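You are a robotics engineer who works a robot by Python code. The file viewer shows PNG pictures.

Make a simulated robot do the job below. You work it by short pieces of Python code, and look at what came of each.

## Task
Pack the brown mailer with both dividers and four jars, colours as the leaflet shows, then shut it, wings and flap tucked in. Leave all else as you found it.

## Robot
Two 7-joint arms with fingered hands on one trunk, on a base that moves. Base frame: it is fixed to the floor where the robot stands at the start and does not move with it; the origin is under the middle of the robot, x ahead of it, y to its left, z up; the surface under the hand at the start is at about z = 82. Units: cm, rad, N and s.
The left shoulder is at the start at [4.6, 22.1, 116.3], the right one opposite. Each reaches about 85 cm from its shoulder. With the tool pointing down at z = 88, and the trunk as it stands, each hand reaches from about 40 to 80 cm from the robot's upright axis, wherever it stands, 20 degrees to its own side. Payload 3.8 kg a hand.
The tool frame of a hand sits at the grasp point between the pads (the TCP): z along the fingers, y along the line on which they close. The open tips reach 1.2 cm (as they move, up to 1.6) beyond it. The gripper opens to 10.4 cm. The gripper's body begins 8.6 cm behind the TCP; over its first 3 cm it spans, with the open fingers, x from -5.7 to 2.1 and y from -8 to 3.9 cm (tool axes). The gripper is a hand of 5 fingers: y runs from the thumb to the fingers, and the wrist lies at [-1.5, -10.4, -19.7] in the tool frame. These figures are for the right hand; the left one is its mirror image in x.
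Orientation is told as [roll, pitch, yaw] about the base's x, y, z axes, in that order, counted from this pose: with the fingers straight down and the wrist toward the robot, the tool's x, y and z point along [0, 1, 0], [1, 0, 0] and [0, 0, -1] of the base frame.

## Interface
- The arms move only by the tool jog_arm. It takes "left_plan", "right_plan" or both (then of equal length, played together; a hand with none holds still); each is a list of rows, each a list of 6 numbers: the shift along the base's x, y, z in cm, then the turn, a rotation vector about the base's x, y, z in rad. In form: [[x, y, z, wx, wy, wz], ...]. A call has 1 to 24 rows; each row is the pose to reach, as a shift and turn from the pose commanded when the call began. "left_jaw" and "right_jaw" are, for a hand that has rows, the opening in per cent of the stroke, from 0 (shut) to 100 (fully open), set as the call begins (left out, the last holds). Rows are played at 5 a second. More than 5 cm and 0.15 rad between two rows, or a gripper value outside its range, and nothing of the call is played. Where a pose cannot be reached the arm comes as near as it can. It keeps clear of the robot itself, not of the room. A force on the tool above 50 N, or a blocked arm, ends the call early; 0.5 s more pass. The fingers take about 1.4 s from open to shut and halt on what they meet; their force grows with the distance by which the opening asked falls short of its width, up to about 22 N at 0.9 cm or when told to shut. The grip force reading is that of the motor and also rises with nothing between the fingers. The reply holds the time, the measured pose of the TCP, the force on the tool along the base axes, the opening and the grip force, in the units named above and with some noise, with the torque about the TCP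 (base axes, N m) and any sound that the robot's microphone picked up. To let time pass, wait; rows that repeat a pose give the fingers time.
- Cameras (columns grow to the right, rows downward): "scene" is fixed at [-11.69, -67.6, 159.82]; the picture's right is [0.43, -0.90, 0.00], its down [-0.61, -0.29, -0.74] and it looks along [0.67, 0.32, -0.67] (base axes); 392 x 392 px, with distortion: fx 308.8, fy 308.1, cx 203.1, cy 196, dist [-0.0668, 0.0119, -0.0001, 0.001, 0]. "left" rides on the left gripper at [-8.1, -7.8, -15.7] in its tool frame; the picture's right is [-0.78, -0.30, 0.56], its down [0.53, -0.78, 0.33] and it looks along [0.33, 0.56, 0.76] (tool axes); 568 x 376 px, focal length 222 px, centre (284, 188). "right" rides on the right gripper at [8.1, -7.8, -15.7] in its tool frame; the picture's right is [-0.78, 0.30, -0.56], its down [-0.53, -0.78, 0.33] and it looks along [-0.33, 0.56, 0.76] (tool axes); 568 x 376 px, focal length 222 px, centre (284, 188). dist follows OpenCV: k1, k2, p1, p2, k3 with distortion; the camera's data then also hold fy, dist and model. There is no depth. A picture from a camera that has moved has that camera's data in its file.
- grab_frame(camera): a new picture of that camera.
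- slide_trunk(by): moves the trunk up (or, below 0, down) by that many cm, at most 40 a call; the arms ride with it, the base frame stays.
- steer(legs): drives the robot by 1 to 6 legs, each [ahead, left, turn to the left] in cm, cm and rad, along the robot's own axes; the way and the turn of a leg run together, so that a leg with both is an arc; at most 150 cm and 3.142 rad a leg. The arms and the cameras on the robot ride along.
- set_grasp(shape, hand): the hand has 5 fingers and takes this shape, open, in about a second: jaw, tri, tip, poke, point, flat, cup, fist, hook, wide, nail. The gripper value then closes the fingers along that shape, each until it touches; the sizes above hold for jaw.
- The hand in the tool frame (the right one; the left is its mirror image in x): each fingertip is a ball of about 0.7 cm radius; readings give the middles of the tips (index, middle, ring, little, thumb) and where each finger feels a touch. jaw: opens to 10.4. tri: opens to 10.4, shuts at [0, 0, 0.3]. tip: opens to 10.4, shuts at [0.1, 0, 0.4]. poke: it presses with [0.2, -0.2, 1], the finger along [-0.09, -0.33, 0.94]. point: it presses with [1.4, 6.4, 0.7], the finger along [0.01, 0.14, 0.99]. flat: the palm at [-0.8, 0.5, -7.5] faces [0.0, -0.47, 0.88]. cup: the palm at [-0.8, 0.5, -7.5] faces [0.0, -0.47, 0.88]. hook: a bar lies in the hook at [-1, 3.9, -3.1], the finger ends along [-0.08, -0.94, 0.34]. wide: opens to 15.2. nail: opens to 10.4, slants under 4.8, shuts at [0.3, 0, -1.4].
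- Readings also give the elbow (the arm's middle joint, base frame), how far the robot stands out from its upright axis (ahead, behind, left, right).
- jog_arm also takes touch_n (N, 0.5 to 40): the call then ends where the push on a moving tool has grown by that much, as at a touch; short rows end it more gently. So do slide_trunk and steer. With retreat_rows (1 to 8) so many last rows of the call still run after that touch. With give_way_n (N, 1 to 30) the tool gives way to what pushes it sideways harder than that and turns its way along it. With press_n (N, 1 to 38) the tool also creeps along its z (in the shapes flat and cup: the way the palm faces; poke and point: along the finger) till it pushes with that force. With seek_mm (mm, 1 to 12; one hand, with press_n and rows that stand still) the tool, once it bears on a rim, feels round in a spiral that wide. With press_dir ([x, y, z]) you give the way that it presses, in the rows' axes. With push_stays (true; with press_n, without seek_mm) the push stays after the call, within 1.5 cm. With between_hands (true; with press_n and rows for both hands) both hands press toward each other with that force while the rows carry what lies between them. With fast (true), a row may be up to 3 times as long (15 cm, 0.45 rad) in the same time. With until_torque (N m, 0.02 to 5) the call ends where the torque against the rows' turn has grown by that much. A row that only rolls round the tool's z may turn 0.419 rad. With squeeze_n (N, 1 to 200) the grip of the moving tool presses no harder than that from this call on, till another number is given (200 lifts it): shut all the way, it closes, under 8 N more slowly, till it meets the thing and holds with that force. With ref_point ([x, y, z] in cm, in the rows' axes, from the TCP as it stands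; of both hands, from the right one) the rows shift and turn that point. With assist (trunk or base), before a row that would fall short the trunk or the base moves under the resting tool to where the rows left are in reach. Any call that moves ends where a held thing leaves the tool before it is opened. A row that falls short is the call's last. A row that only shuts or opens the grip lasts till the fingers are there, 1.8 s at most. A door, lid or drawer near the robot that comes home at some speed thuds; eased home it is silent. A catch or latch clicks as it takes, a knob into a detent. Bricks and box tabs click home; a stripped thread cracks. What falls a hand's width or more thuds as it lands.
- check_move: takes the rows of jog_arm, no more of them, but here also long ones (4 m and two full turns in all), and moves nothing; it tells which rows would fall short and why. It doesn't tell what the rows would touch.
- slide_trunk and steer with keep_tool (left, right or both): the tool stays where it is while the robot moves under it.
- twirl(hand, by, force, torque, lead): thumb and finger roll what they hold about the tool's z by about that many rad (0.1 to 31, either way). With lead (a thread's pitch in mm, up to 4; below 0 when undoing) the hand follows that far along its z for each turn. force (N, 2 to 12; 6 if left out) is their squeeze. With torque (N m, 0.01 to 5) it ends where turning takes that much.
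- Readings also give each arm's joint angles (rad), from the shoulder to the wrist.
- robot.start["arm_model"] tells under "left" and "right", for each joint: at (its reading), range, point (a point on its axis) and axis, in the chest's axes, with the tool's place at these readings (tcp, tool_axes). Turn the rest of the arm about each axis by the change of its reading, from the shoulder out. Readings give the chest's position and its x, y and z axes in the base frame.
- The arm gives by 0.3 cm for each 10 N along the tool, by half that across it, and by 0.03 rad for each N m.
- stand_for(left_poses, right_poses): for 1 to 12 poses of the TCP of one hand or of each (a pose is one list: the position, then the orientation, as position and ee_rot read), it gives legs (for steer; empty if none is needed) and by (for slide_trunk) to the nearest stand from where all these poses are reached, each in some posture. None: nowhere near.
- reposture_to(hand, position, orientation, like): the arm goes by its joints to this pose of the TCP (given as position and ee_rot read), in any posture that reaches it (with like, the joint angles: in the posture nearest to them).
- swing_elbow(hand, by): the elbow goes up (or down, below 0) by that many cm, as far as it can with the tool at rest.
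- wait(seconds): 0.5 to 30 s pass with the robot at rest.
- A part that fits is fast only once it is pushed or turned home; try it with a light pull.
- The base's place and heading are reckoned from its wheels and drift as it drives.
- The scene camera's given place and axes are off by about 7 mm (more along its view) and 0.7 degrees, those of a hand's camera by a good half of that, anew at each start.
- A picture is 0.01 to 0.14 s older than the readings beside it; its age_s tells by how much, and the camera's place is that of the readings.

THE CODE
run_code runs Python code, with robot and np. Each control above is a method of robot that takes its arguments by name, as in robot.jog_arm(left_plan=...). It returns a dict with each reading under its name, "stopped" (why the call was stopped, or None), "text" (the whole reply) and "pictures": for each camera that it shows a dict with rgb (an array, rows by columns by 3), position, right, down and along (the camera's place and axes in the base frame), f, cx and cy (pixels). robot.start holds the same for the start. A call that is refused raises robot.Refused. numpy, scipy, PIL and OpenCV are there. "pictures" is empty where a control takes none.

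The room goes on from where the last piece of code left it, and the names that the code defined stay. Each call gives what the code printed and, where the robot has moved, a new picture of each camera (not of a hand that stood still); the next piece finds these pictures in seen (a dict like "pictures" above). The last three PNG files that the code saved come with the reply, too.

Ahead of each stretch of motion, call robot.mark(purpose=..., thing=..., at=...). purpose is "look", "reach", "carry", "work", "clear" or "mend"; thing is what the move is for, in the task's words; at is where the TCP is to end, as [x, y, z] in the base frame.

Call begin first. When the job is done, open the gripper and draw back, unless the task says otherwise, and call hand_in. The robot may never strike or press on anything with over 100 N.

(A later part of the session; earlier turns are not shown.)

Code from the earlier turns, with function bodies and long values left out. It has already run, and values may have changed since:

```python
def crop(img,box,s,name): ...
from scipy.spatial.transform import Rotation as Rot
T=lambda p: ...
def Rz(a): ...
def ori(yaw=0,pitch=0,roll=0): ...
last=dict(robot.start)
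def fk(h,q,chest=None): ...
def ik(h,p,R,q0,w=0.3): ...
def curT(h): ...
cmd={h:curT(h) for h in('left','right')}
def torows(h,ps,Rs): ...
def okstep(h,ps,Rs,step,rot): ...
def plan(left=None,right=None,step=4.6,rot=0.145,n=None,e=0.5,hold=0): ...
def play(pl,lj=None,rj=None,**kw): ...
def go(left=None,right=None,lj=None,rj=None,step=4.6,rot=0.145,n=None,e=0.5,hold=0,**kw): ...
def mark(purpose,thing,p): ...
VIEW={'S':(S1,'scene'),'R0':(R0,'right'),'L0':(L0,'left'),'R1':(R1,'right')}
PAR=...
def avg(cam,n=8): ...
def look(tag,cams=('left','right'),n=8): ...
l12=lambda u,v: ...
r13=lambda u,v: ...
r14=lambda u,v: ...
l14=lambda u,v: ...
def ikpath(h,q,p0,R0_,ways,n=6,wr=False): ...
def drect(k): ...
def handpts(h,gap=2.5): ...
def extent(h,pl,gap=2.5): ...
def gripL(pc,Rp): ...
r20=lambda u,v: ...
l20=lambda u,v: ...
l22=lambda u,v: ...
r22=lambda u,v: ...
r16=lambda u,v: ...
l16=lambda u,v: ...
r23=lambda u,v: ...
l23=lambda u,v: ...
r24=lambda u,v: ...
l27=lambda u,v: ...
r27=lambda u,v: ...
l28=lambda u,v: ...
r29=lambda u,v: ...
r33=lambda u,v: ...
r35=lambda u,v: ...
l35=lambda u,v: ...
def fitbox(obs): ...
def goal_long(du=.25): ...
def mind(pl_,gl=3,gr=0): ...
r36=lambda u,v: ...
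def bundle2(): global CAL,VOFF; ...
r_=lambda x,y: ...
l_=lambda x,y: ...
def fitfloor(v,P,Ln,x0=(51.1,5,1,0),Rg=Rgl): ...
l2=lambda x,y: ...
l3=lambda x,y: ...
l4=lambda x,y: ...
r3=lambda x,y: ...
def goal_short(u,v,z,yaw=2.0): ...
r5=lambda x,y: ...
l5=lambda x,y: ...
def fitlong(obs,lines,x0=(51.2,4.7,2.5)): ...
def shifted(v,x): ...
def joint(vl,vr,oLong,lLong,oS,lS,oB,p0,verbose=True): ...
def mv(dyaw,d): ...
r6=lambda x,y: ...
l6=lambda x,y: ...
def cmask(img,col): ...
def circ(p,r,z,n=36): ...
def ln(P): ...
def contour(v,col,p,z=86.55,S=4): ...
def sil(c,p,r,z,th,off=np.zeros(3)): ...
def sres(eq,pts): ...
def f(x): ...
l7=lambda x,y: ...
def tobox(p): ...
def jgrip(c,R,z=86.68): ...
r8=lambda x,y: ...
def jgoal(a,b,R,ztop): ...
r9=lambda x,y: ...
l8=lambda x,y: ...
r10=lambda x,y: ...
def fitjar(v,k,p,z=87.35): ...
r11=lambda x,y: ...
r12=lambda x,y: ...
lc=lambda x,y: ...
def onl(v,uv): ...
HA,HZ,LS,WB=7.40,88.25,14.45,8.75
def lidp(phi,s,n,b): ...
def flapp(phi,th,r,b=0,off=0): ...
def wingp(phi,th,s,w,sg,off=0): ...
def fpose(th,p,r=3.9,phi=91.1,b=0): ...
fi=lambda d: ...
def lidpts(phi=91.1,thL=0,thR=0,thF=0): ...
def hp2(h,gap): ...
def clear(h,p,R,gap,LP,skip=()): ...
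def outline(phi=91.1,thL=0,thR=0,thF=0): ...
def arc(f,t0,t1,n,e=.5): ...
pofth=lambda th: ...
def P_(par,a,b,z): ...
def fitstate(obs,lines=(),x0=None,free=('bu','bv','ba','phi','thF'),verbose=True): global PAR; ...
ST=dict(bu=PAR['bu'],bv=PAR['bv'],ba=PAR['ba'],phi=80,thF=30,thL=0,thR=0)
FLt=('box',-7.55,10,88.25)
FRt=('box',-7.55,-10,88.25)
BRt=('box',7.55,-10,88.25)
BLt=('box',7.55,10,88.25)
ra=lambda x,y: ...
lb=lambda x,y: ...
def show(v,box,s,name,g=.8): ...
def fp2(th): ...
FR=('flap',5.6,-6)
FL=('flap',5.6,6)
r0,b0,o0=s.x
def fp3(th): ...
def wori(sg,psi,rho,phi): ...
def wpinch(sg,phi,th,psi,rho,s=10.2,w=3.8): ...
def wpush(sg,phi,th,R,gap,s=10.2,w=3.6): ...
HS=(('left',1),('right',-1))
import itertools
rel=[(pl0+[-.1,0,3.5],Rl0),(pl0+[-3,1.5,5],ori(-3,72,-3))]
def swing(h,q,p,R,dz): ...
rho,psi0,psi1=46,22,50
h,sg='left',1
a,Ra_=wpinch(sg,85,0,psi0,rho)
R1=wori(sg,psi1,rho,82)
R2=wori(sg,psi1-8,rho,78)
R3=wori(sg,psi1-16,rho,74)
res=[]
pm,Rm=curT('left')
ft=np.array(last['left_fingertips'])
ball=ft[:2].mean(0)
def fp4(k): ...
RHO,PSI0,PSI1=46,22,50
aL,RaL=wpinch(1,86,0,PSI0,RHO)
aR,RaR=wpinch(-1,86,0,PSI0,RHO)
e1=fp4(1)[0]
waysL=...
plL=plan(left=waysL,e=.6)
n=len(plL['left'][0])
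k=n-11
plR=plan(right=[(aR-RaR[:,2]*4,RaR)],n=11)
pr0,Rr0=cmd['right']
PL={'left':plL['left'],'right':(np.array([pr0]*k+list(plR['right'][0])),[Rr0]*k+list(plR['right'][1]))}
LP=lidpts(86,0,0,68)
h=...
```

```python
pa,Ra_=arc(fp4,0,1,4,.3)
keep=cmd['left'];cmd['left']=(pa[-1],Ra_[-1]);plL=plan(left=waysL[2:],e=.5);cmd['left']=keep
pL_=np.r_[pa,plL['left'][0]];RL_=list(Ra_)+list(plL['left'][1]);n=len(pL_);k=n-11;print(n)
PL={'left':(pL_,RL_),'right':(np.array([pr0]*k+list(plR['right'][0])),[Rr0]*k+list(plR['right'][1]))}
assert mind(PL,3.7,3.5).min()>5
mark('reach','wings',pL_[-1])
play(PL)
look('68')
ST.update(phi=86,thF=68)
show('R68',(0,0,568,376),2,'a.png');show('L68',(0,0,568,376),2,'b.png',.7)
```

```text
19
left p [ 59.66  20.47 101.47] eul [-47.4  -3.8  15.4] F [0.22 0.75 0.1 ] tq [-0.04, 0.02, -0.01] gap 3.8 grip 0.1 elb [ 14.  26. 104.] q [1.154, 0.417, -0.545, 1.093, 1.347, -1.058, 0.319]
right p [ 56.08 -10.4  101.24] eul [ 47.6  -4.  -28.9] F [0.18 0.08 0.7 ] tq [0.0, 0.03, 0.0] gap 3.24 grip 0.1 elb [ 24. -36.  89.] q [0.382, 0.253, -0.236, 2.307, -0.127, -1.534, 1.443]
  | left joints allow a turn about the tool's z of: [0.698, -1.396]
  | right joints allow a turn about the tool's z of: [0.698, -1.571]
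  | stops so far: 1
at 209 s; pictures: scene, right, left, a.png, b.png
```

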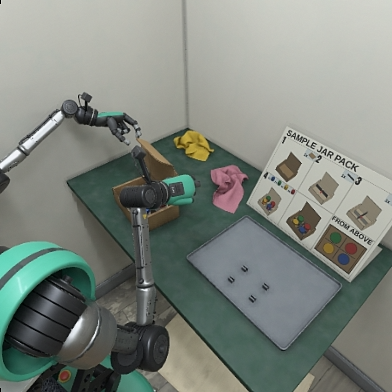

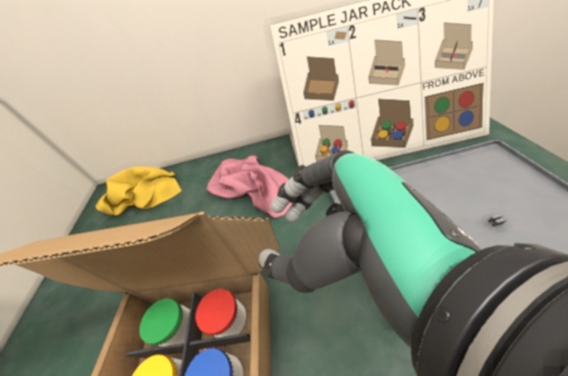

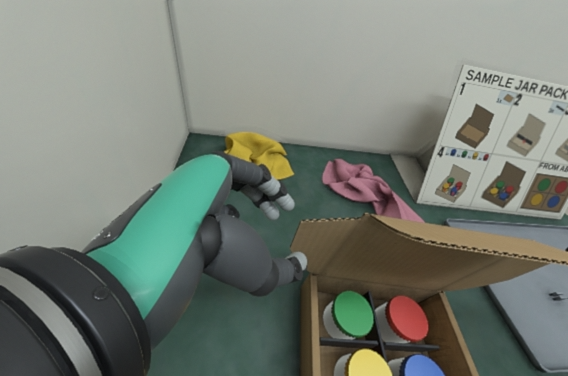

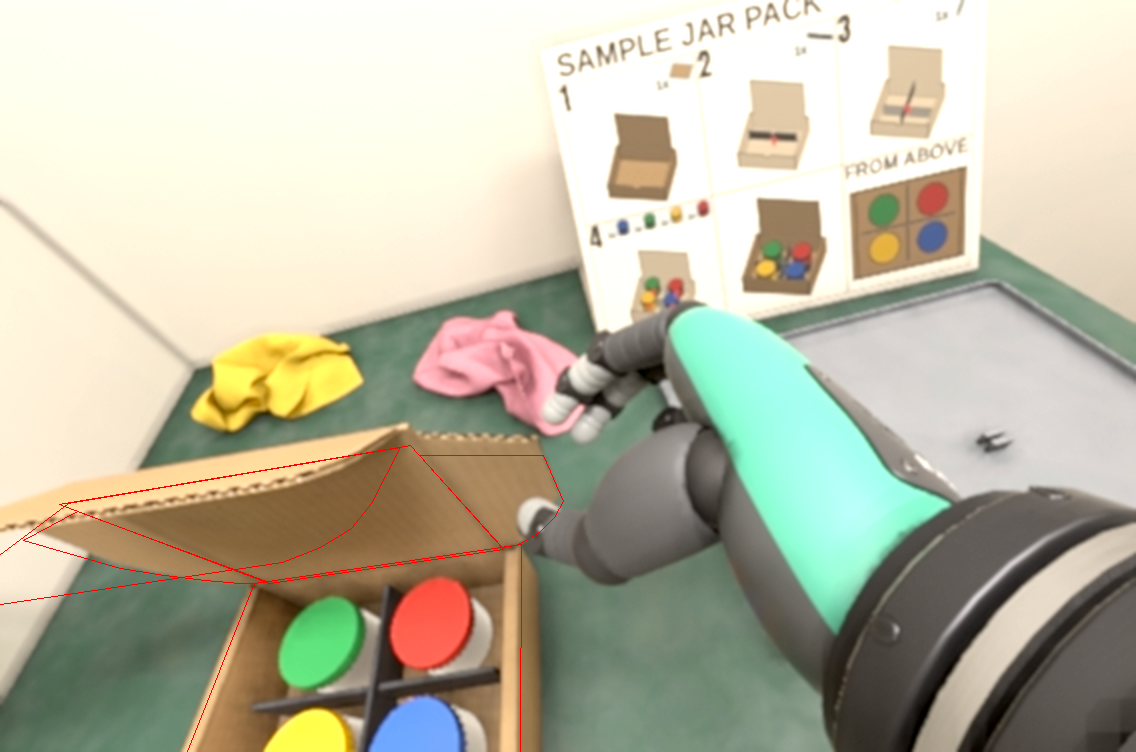

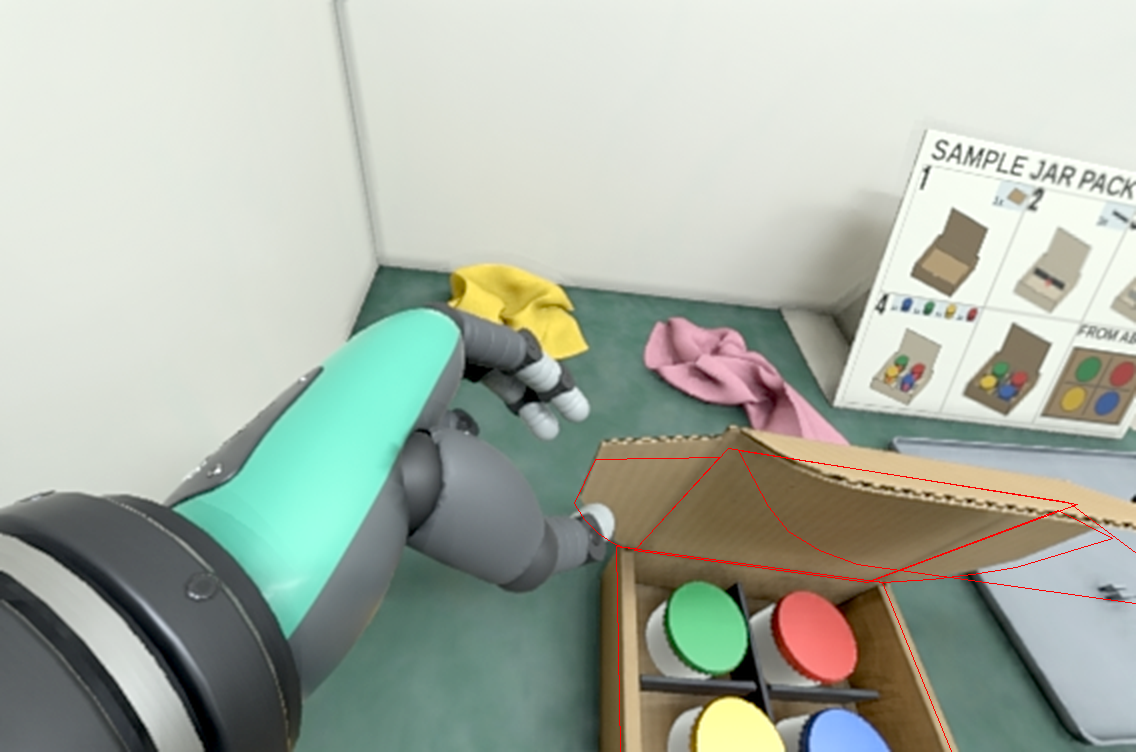

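```python
h_=lambda x,y:(x/2,y/2)
ST.update(phi=90,thF=45)
fitstate([('R68',('wr',11.75,5.4),h_(538,437)),('R68',('wr',6.3,5.4),h_(562,492)),('R68',('lid',LS,0,-8.75),h_(409,425)),('R68',BRt,h_(520,545)),('R68',BLt,h_(253,584)),
 ('L68',('wl',11.75,5.4),h_(601,443)),('L68',('lid',LS,0,8.75),h_(729,429)),('L68',BLt,h_(617,547)),('L68',BRt,h_(884,583))],
 [('L68',FL,FR,h_(900,483)),('L68',FL,FR,h_(1100,517)),('R68',FL,FR,h_(200,497)),('R68',FL,FR,h_(30,524)),('L68',BLt,FLt,h_(623,745)),('R68',BRt,FRt,h_(520,745)),('R68',BLt,FLt,h_(188,745)),('L68',BRt,FRt,h_(952,745))])
show('R68',(0,170,330,376),3.3,'a.png');show('L68',(250,170,568,376),3.3,'b.png',.7)
VIEW['S68']=(avg('scene',12),'scene');crop(VIEW['S68'][0]['rgb'],(55,85,205,245),6,'c.png')
```

```text
{'bu': 52.44, 'bv': 5.63, 'ba': -6.36, 'phi': 90.67, 'thF': 51.99, 'thL': 0.0, 'thR': 0.0} [ 2.2  0.9  0.5  0.4  2.7 -0.3  0.6 -0.2  0.4  0.3 -2.7  0.5 -2.6 -0.4 -0.2  0.1 -0.8 -0.4 -3.1 -1.4  2.4  1.5 -1.5  0.7  1.2 -1.4]
at 209 s; pictures: a.png, b.png, c.png
```

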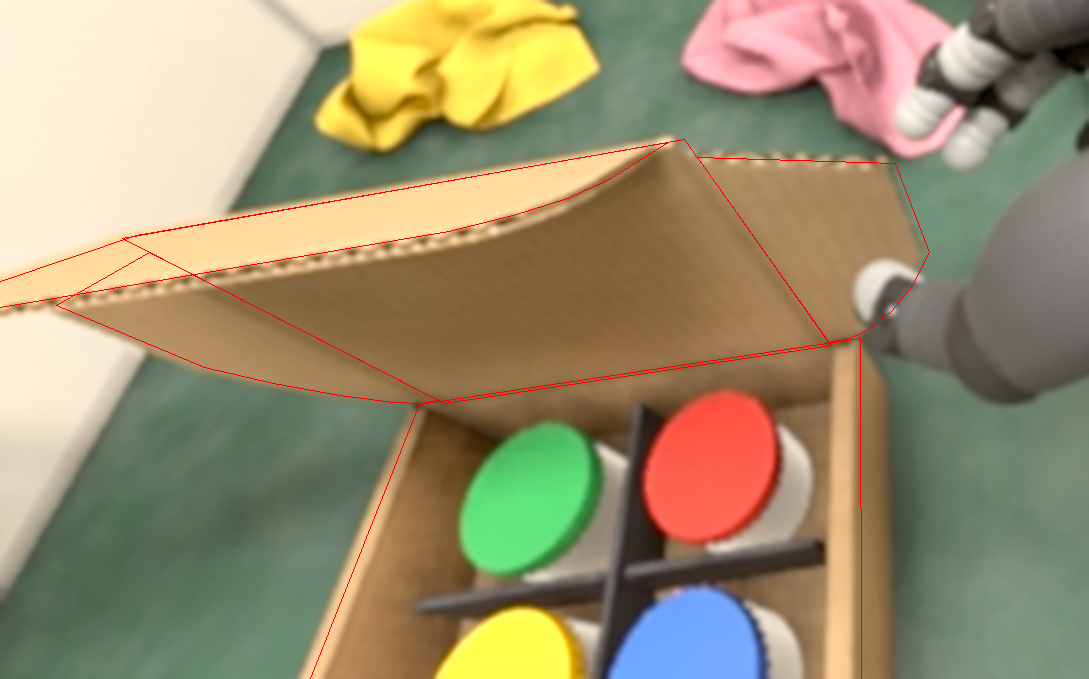

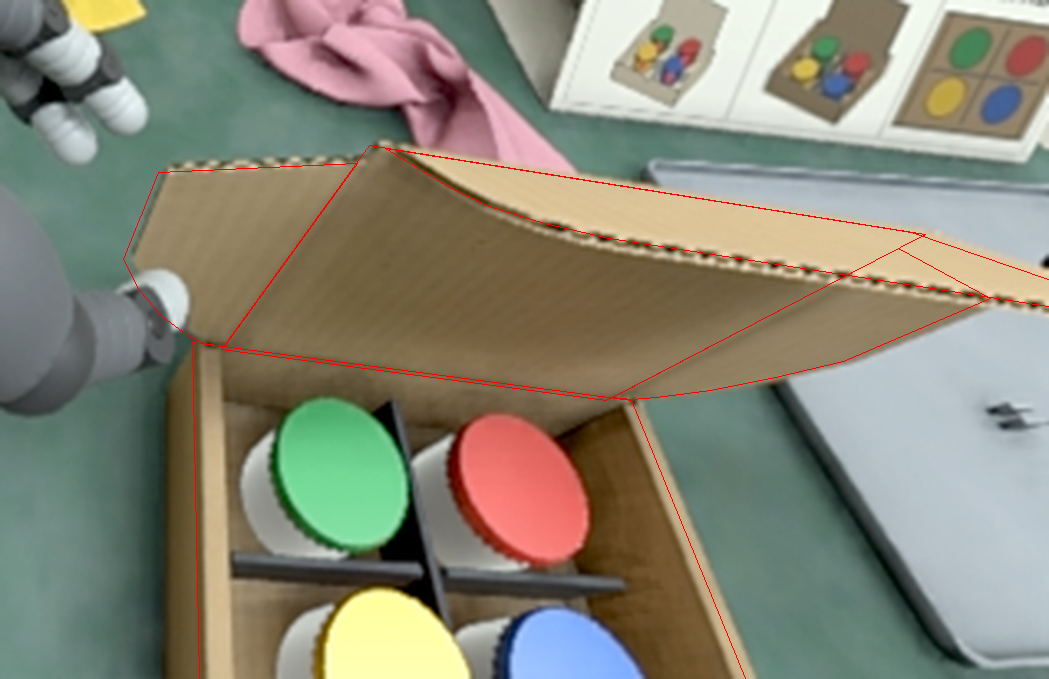

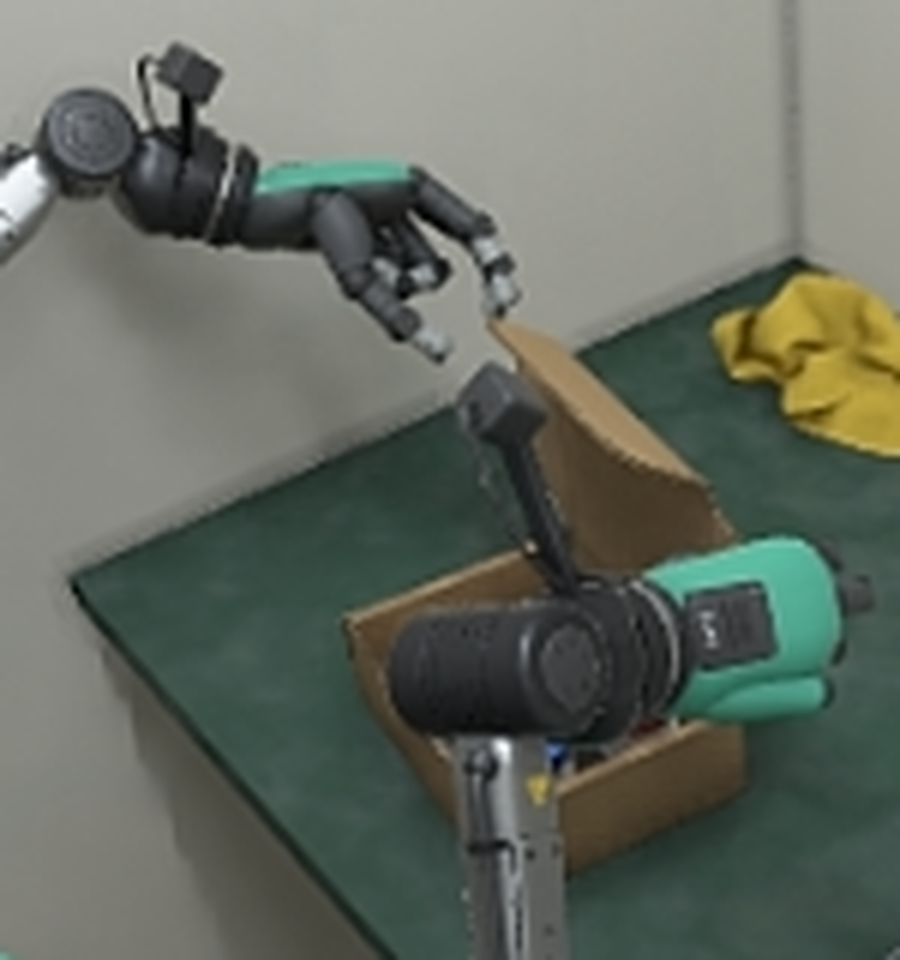

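```python
COR={'left':np.array([0,-.15,0]),'right':np.array([0,.15,0])}
def both(f): 
    out={}
    for h,sg in HS:
        p,R=f(sg);out[h]=(p+COR[h],R)
    return out
G=both(lambda sg:wpinch(sg,90.7,5,PSI0,RHO,10.15,3.75))
LP=lidpts(90.7,0,0,52)
PL=plan(left=[(G['left'][0]-G['left'][1][:,2]*2.6+[.3,0,0],G['left'][1]),G['left']],right=[(G['right'][0]-G['right'][1][:,2]*2.6+[.3,0,0],G['right'][1]),G['right']],n=4)
for i in range(4): print([(PL[h][0][i],clear(h,PL[h][0][i],PL[h][1][i],3.5,LP)) for h in PL])
mark('reach','wings',G['left'][0])
play(PL,lj=34,rj=34)
look('69')
show('R69',(130,130,400,376),3.6,'a.png');show('L69',(170,130,440,376),3.6,'b.png',.7)
```

```text
[(array([ 60.29,  19.97, 101.09]), (1.4, 'tip', 'wl')), (array([ 56.85, -10.01, 101.09]), (1.3, 'tip', 'wr'))]
[(array([ 60.83,  19.13, 100.44]), (1.2, 'tip', 'wl')), (array([ 57.62,  -9.33, 100.45]), (1.1, 'tip', 'wr'))]
[(array([60.98, 18.12, 99.47]), (0.9, 'tip', 'wl')), (array([58.05, -8.42, 99.48]), (1.0, 'tip', 'wr'))]
[(array([61.01, 17.36, 98.65]), (1.0, 'tip', 'wl')), (array([58.18, -7.69, 98.65]), (1.0, 'tip', 'wr'))]
left p [60.99 17.47 98.59] eul [-45.4   0.3  15.9] F [ 0.32  0.03 -0.1 ] tq [0.0, 0.02, -0.01] gap 3.63 grip 0.0 elb [ 15.  24. 104.] q [1.173, 0.349, -0.607, 1.038, 1.276, -1.051, 0.389]
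right p [57.98 -7.69 98.65] eul [ 45.7   0.3 -28.8] F [-0.58  0.84 -1.4 ] tq [-0.02, 0.0, -0.03] gap 3.42 grip 0.1 elb [ 25. -35.  90.] q [0.443, 0.211, -0.269, 2.152, -0.113, -1.511, 1.475]
  | left joints allow a turn about the tool's z of: [0.698, -1.222]
  | right joints allow a turn about the tool's z of: [0.873, -1.396]
  | stops so far: 1
at 211 s; pictures: scene, right, left, a.png, b.png
```

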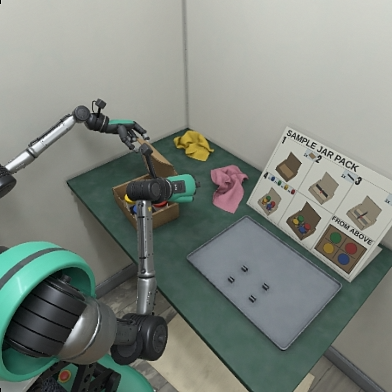

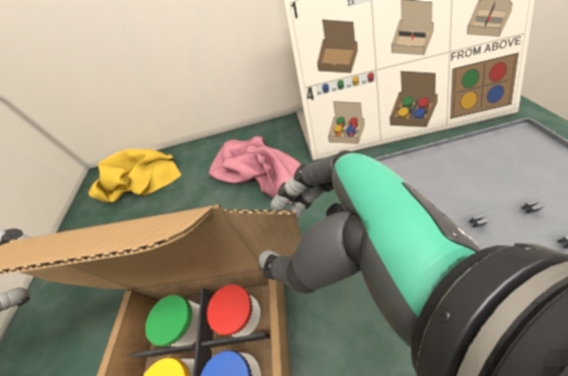

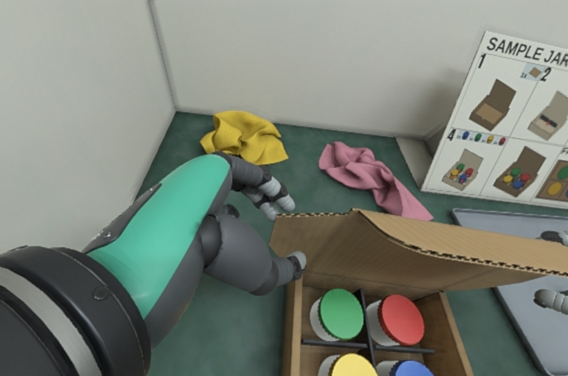

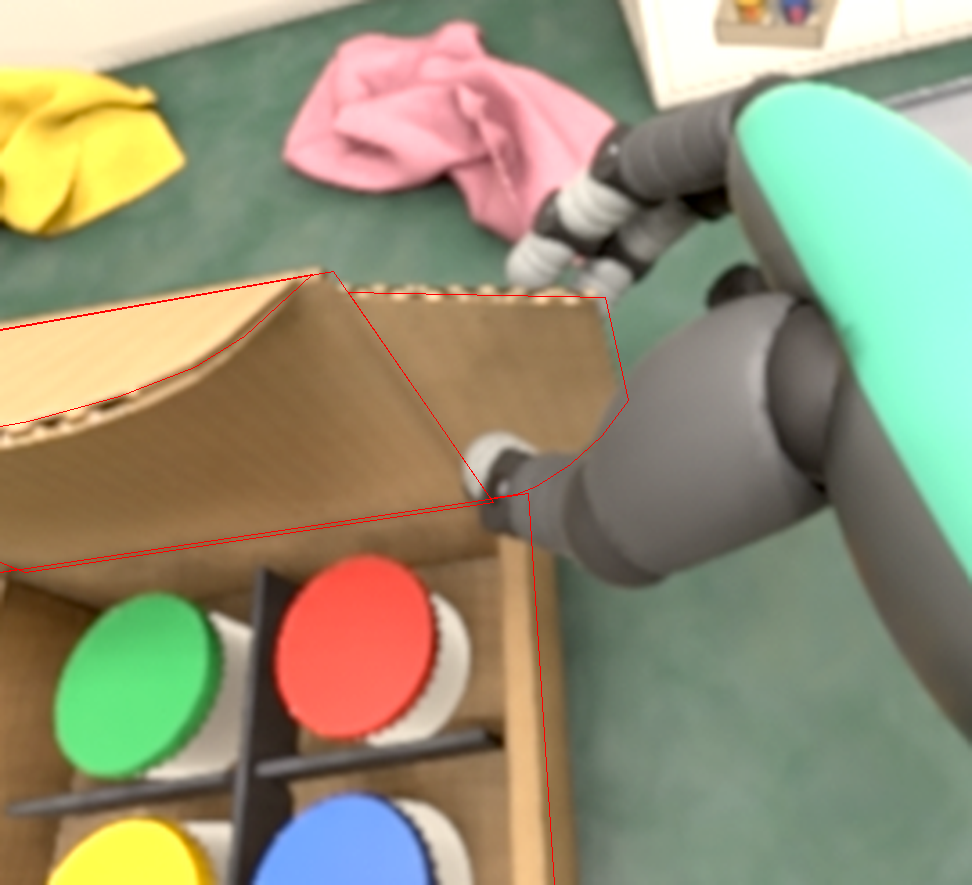

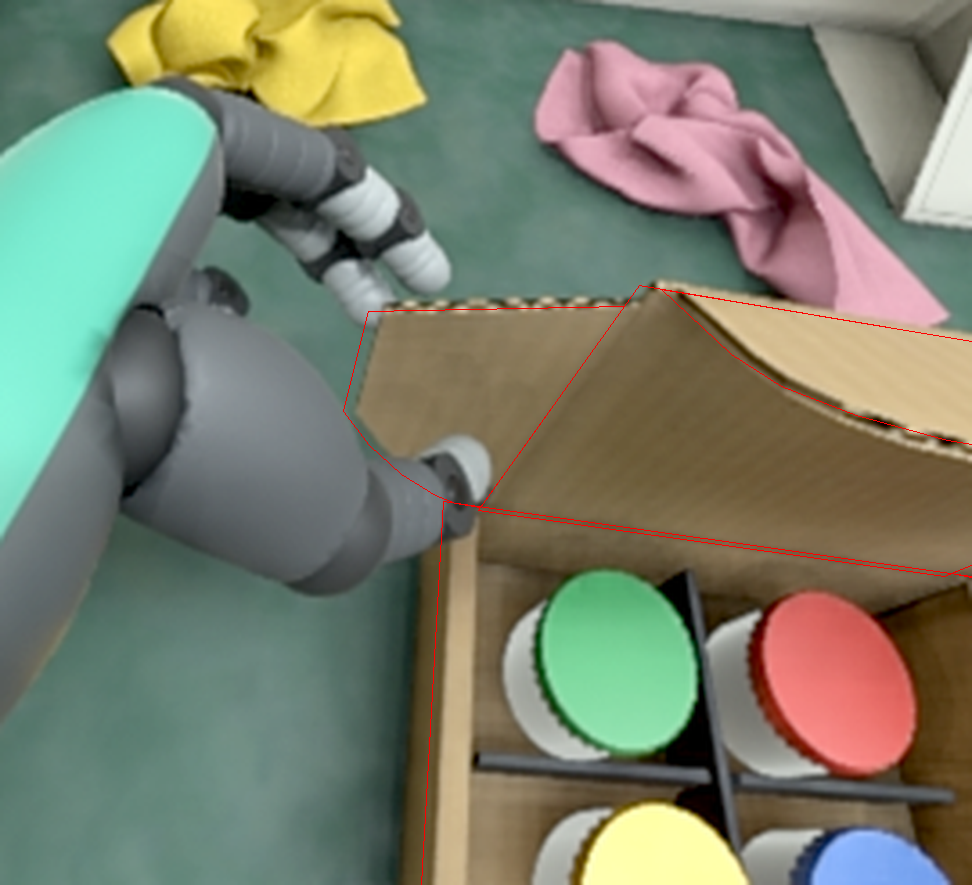

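```python
mark('work','wings',wpinch(1,88,65,52,RHO)[0])
go(left=[cmd['left']],right=[cmd['right']],n=1,lj=0,rj=0,squeeze_n=16)
print(last['left_fingertips'],last['right_fingertips'])
look('70')
show('R70',(130,130,400,376),3.6,'a.png');show('L70',(170,130,440,376),3.6,'b.png',.7)
```

```text
left p [61.11 17.49 98.57] eul [-45.4   0.4  15.8] F [-0.78 -3.27  1.  ] tq [0.01, 0.02, -0.07] gap 0.11 grip 16.3 elb [ 15.  24. 104.] q [1.173, 0.349, -0.609, 1.042, 1.274, -1.052, 0.391]
right p [57.98 -7.63 98.6 ] eul [ 45.7   0.3 -28.7] F [-1.43  2.33  0.1 ] tq [-0.02, -0.02, 0.07] gap 0.17 grip 16.5 elb [ 25. -35.  90.] q [0.443, 0.211, -0.271, 2.15, -0.113, -1.51, 1.475]
  | left_mean force: [-0.1, -0.27, -0.09]
  | left_touch: [[-0.69, -0.03, 0.28], [1.04, 0.35, 0.21], -, -, [-0.1, -0.27, 0.32]]
  | right_mean force: [0.27, 0.19, -0.07]
  | right_touch: [[0.88, 0.01, 0.17], [-0.97, 0.4, 0.28], -, -, [0.12, -0.2, 0.3]]
  | left joints allow a turn about the tool's z of: [0.698, -1.222]
  | right joints allow a turn about the tool's z of: [0.873, -1.396]
  | stops so far: 1
[[-0.78, 0.32, 0.41], [0.83, 0.72, 0.33], [2.53, -0.68, -5.81], [3.58, -0.79, -6.45], [0.04, -0.81, 0.23]] [[0.84, 0.49, 0.46], [-0.91, 0.8, 0.36], [-2.47, -0.67, -6.08], [-3.6, -0.68, -6.63], [-0.03, -0.71, 0.28]]
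at 213 s; pictures: scene, right, left, a.png, b.png
```

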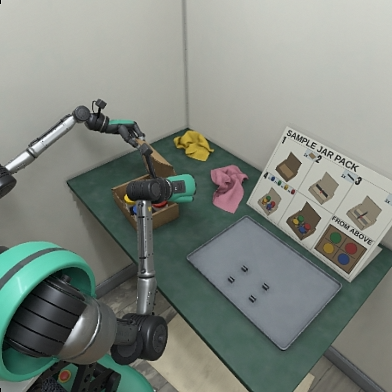

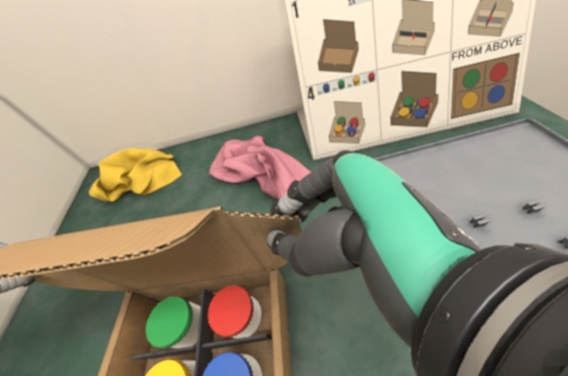

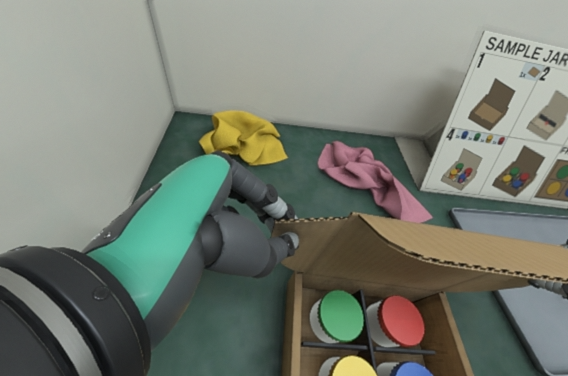

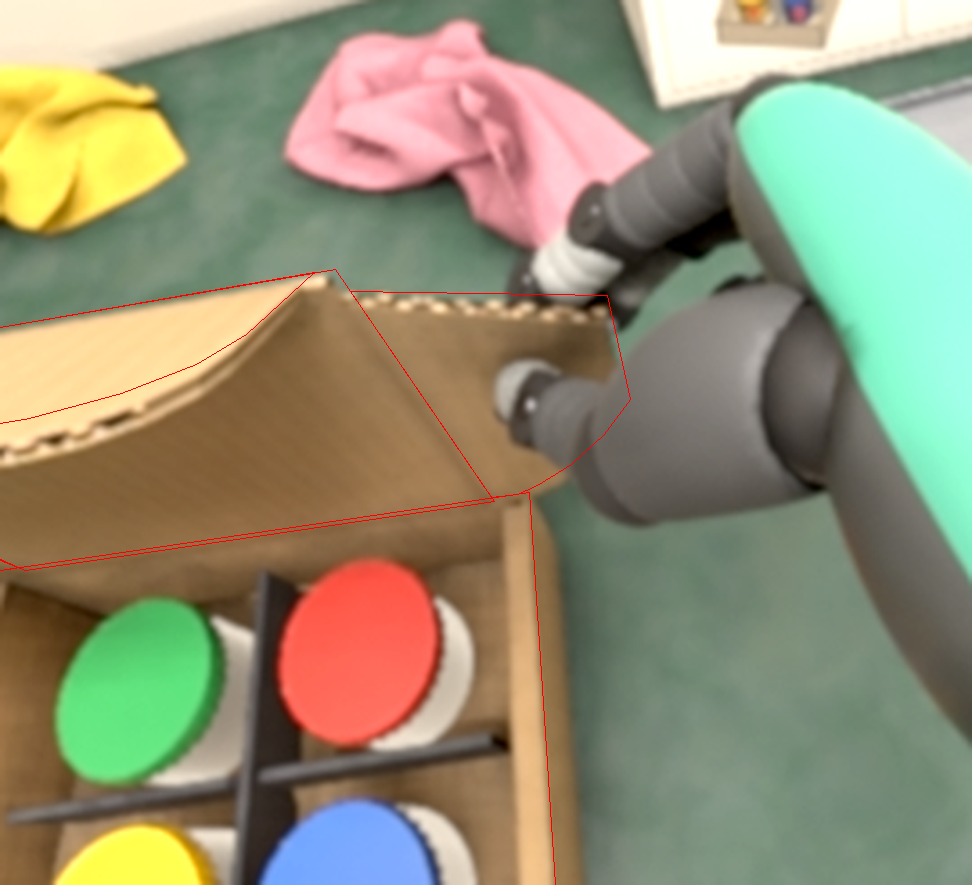

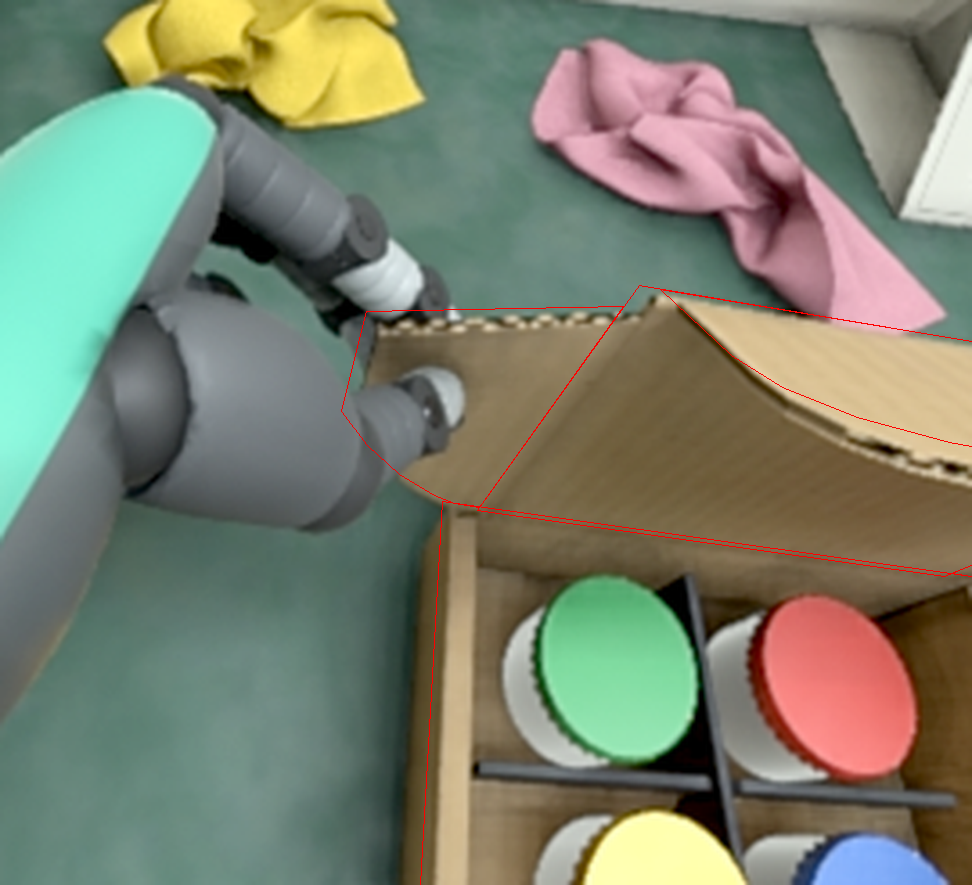

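```python
WW={1:3.95,-1:3.8}
def wf(sg,th):
    psi=np.interp(th,[5,15,28,45,65],[22,34,44,50,52]);pre=np.interp(th,[5,18],[0,.25]);phi=np.interp(th,[5,65],[90.7,88])
    p,R=wpinch(sg,phi,th,psi,RHO,10.15,WW[sg]);off={1:-.35,-1:.2}[sg]
    return p+Rz(PAR['ba'])@np.array([0,off-sg*pre,0]),R
print(wf(1,5)[0],cmd['left'][0],wf(-1,5)[0],cmd['right'][0])
ths=[9,14,20,27,35,43,51,58,63,66]
PL={h:(np.array([wf(sg,x)[0] for x in ths]),[wf(sg,x)[1] for x in ths]) for h,sg in HS}
print(mind(PL,.3,.3),robot.check_move(**{h+'_plan':torows(h,*PL[h]) for h in PL})['text'].split('\n')[0],[okstep(h,*PL[h],4.6,.148) for h in PL])
play(PL)
print(last['left_fingertips'],last['right_fingertips'])
look('71');ST.update(phi=88,thL=64,thR=64)
show('R71',(0,100,400,376),2.7,'a.png');show('L71',(168,100,568,376),2.7,'b.png',.7)
```

```text
[60.97 17.36 98.65] [61.01 17.36 98.65] [58.19 -7.69 98.65] [58.18 -7.69 98.65]
[21.9 20.8 18.5 16.1 14.3 12.6 11.3 10.3  9.5  9.1] every row is in reach [True, True]
left p [56.74 15.78 98.59] eul [-47.3  -1.3  46.6] F [0.89 7.34 0.3 ] tq [-0.08, 0.07, 0.26] gap 0.0 grip 16.5 elb [ 8. 26. 99.] q [0.897, 0.522, -0.668, 1.719, 0.532, -1.044, 1.436]
right p [54.65 -5.03 98.42] eul [ 47.5  -1.3 -59.2] F [-1.76 -7.6   0.  ] tq [-0.03, -0.02, -0.17] gap 0.11 grip 16.1 elb [ 27. -29.  91.] q [0.595, 0.079, -0.644, 1.991, -0.674, -1.904, 1.976]
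  | left_touch: [[-1.39, 0.06, 0.46], [0.85, -0.27, 0.19], -, -, [-0.25, -0.38, 0.17]]
  | right_touch: [[1.06, 0.43, 0.44], [-0.63, 0.16, 0.67], -, -, [0.13, -0.19, 0.14]]
  | left joints allow a turn about the tool's z of: [0.698, -2.269]
  | right joints allow a turn about the tool's z of: [0.524, -2.618]
  | stops so far: 1
[[-1.32, 0.47, 0.49], [0.96, 0.32, 0.05], [2.43, -0.43, -6.61], [3.7, -0.59, -7.03], [-0.39, -0.89, 0.29]] [[0.92, 0.81, 0.4], [-0.8, 0.48, 0.25], [-2.46, -0.45, -6.66], [-3.69, -0.45, -6.99], [0.18, -0.72, 0.23]]
at 215 s; pictures: scene, right, left, a.png, b.png
```

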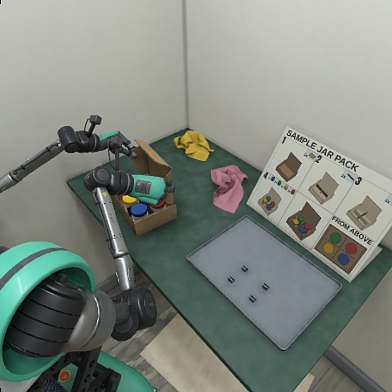

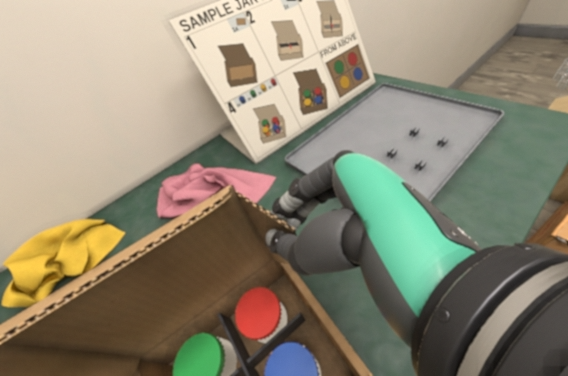

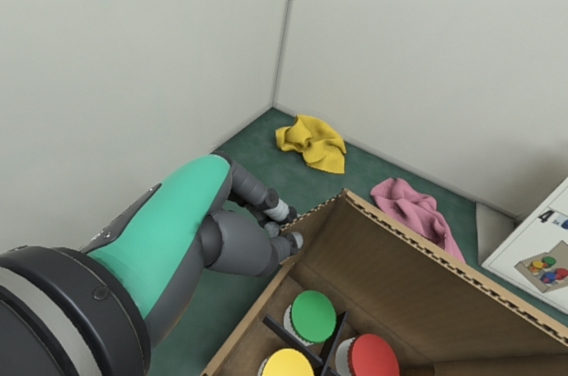

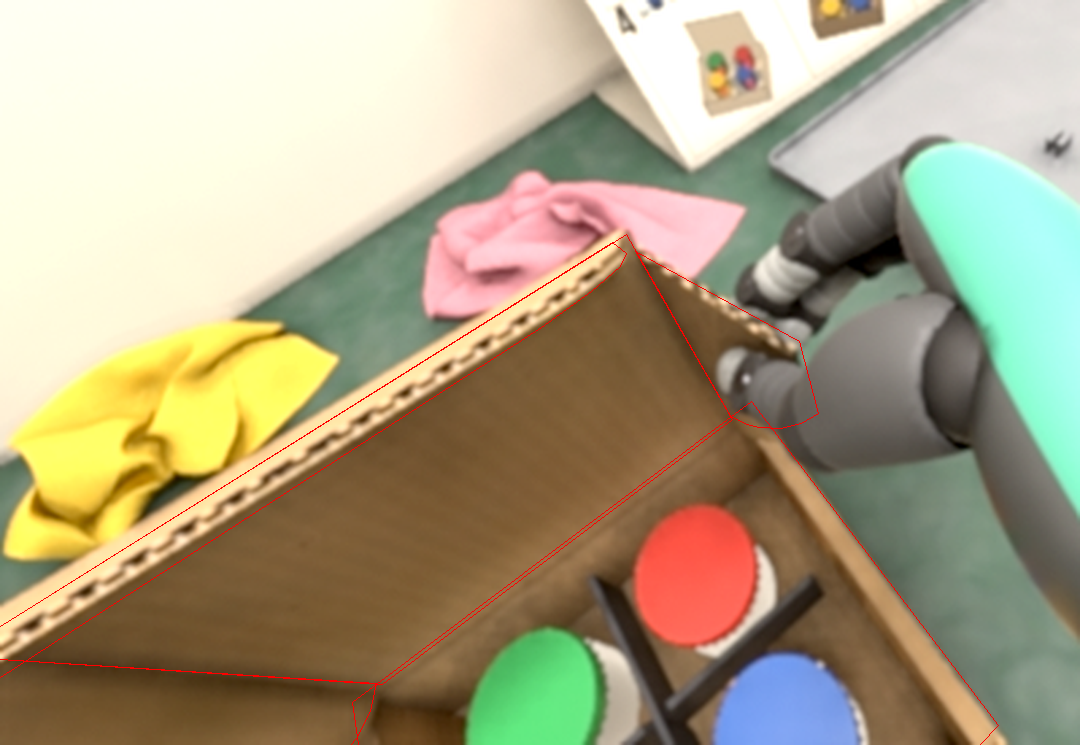

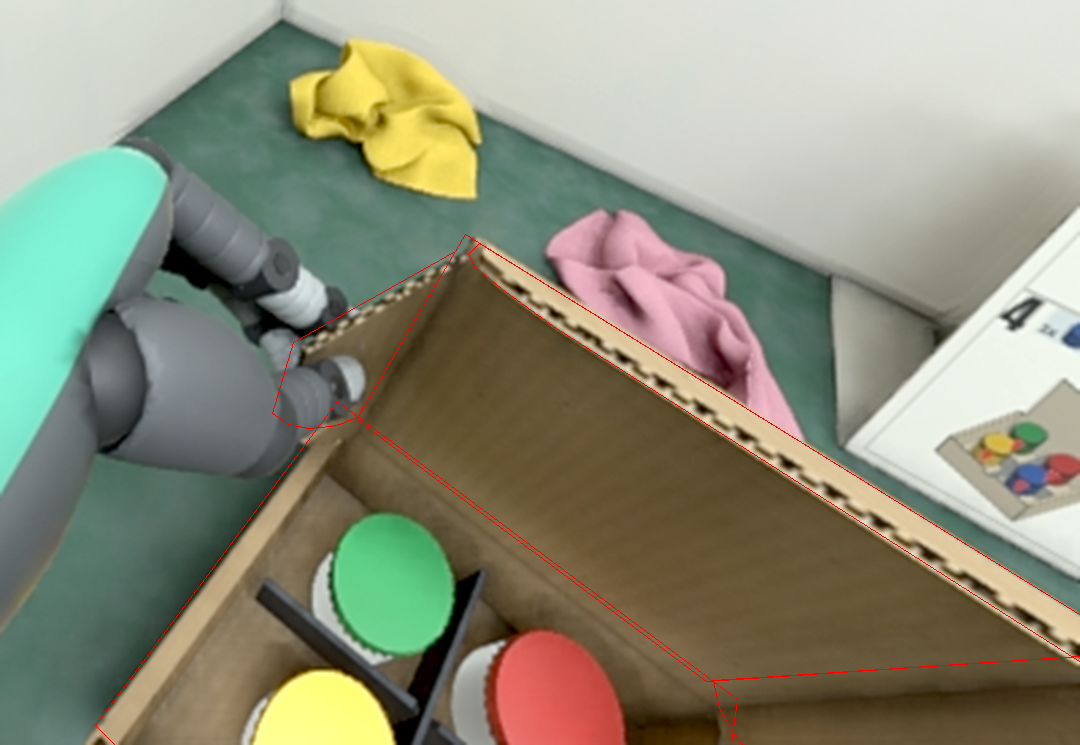

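```python
def wf2(sg,th,phi,phih=None,psi=52,w=None):
    R=wori(sg,psi,RHO,phi if phih is None else phih);w=w or WW[sg]
    p=wingp(phi,th,10.15,w,sg)-.35*R[:,2]+.1*R[:,1];off={1:-.35,-1:.2}[sg]
    return p+Rz(PAR['ba'])@np.array([0,off-sg*.25,0]),R
ths=[70,76,82,88,92,95];phs=np.interp(ths,[66,95],[88,82])
PL={h:(np.array([wf2(sg,x,y)[0] for x,y in zip(ths,phs)]),[wf2(sg,x,y)[1] for x,y in zip(ths,phs)]) for h,sg in HS}
print(mind(PL,.3,.3),robot.check_move(**{h+'_plan':torows(h,*PL[h]) for h in PL})['text'].split('\n')[0])
for h in PL: print(h,ikpath(h,np.array(last[h+'_joint angles']),*cmd[h],list(zip(*PL[h])),n=1))
play(PL,lj=0,rj=0,squeeze_n=7)
print(last['left_fingertips'],last['right_fingertips'])
look('72');ST.update(phi=82,thL=95,thR=95)
show('R72',(0,100,400,376),2.7,'a.png');show('L72',(168,100,568,376),2.7,'b.png',.7)
```

```text
[8.6 7.8 7.  6.2 5.7 5.3] every row is in reach
left (array([ 0.77,  0.54, -0.65,  1.83,  0.42, -0.93,  1.51]), {'err': np.float64(0.0), 'tr': np.float64(0.6), 'ev': 26, 'ez': 97, 'j6': np.float64(0.93), 'mg': np.float64(0.68)})
right (array([ 0.58,  0.08, -0.74,  1.95, -0.76, -1.85,  2.06]), {'err': np.float64(0.0), 'tr': np.float64(0.4), 'ev': -29, 'ez': 91, 'j6': np.float64(1.85), 'mg': np.float64(0.12)})
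left p [55.05 14.36 98.3 ] eul [-52.3  -5.2  47.7] F [ 0.51 13.59  3.6 ] tq [-0.04, -0.01, 0.5] gap 0.0 grip 7.2 elb [ 5. 26. 97.] q [0.773, 0.557, -0.656, 1.841, 0.396, -0.946, 1.545]
right p [53.35 -3.32 98.09] eul [ 52.6  -5.1 -60.5] F [ -3.31 -14.67   3.6 ] tq [-0.02, 0.01, -0.45] gap 0.1 grip 7.4 elb [ 26. -29.  91.] q [0.579, 0.072, -0.744, 1.951, -0.794, -1.871, 2.068]
  | left_touch: [[-1.1, 0.68, 0.75], -, -, -, [-0.21, -1.08, -0.78]]
  | right_touch: [[1.16, 1.12, 0.8], [-0.53, 0.47, 1.16], -, -, [-0.02, -0.73, -0.94]]
  | left joints allow a turn about the tool's z of: [6.283, -2.269]
  | right joints allow a turn about the tool's z of: [0.698, -3.142]
  | stops so far: 1
[[-0.85, 0.97, 0.58], [0.93, 0.3, 0.11], [2.43, -0.43, -6.61], [3.7, -0.59, -7.03], [-0.39, -0.98, 0.29]] [[0.82, 1.41, 0.53], [-0.85, 0.78, 0.41], [-2.46, -0.45, -6.66], [-3.69, -0.45, -6.99], [0.12, -0.8, 0.31]]
at 217 s; pictures: scene, right, left, a.png, b.png
```

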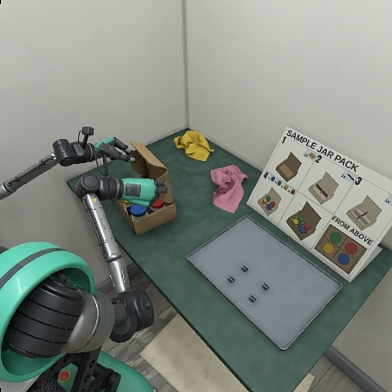

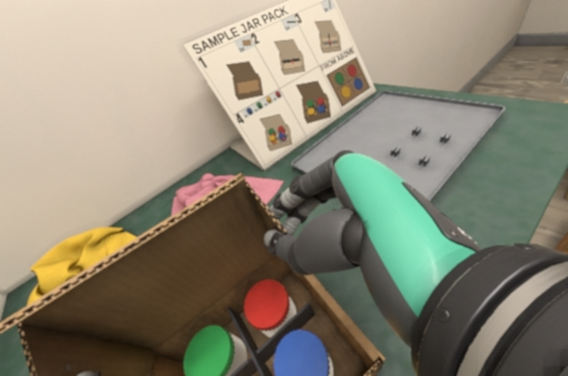

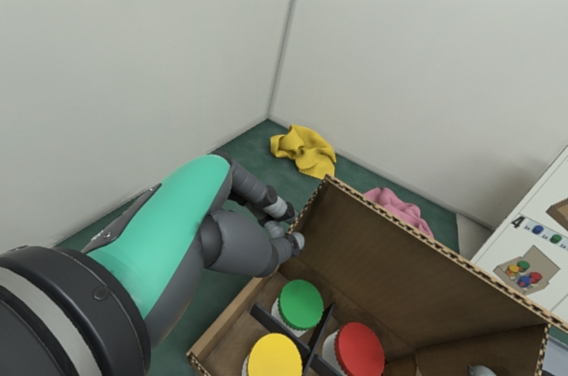

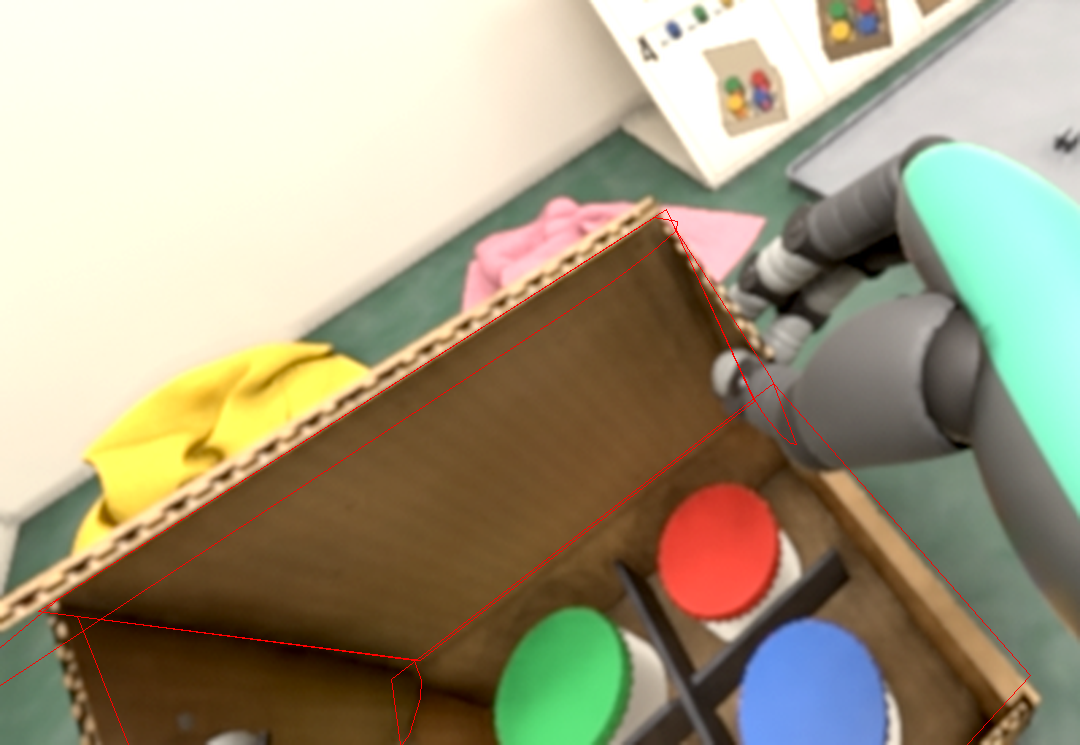

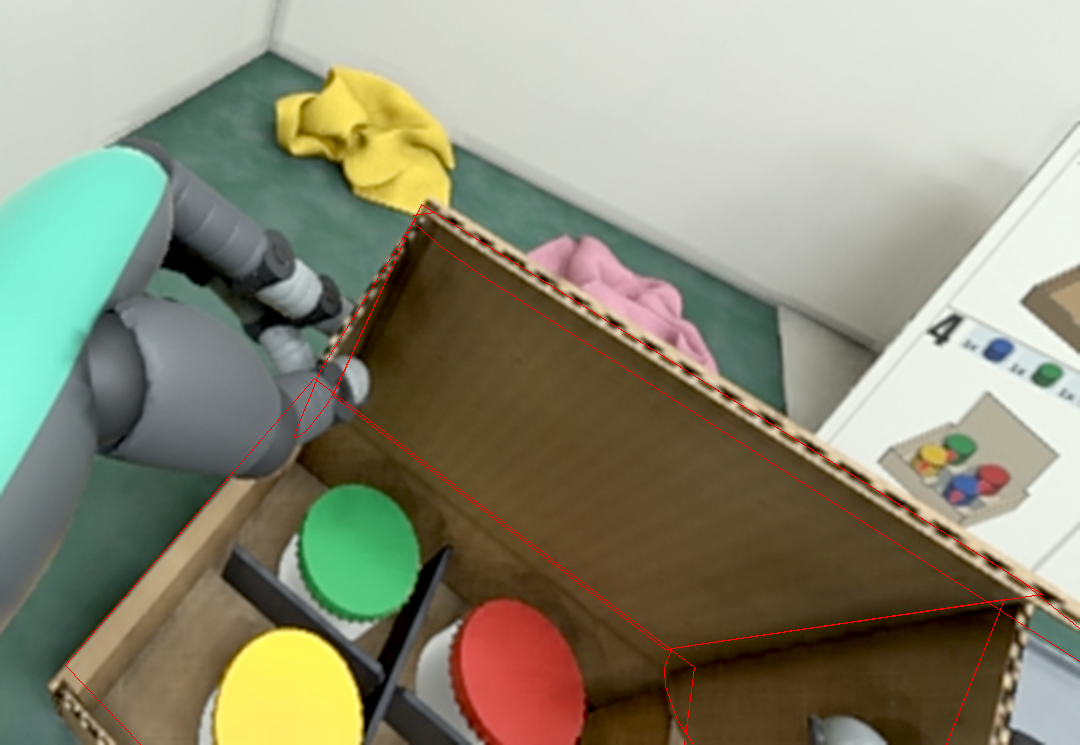

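```python
go(left=[cmd['left']],right=[cmd['right']],n=1,lj=8,rj=8,squeeze_n=200)
print(last['left_fingertips'],last['right_fingertips'])
look('73')
show('R73',(0,130,400,376),2.8,'a.png',.6);show('L73',(168,130,568,376),2.8,'b.png',.55)
```

```text
left p [55.11 13.58 97.99] eul [-52.1  -5.   46.1] F [0.61 1.89 0.2 ] tq [0.01, 0.03, -0.01] gap 1.29 grip 0.0 elb [ 5. 26. 97.] q [0.777, 0.553, -0.665, 1.838, 0.415, -0.935, 1.527]
right p [53.52 -2.84 98.1 ] eul [ 52.7  -5.  -59.4] F [-0.11 -3.31  1.5 ] tq [-0.04, -0.06, -0.07] gap 0.65 grip 0.0 elb [ 26. -29.  91.] q [0.579, 0.072, -0.745, 1.95, -0.784, -1.855, 2.066]
  | left_mean force: [2.38, 5.25, 2.29]
  | left_touch: [[-1.22, 1.57, 0.81], [0.42, 0.3, 0.87], -, -, -]
  | right_mean force: [-3.75, -5.06, 2.15]
  | right_touch: [[1.16, 1.53, 0.95], -, -, -, -]
  | left joints allow a turn about the tool's z of: [6.283, -2.269]
  | right joints allow a turn about the tool's z of: [0.698, -3.142]
  | stops so far: 1
[[-0.96, 1.97, 0.51], [0.95, 0.61, 0.15], [2.43, -0.43, -6.61], [3.7, -0.59, -7.03], [-0.44, -1.36, 0.33]] [[0.78, 1.93, 0.58], [-0.92, 1.06, 0.39], [-2.46, -0.45, -6.66], [-3.69, -0.45, -6.99], [0.2, -1.05, 0.31]]
at 219 s; pictures: scene, right, left, a.png, b.png
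```

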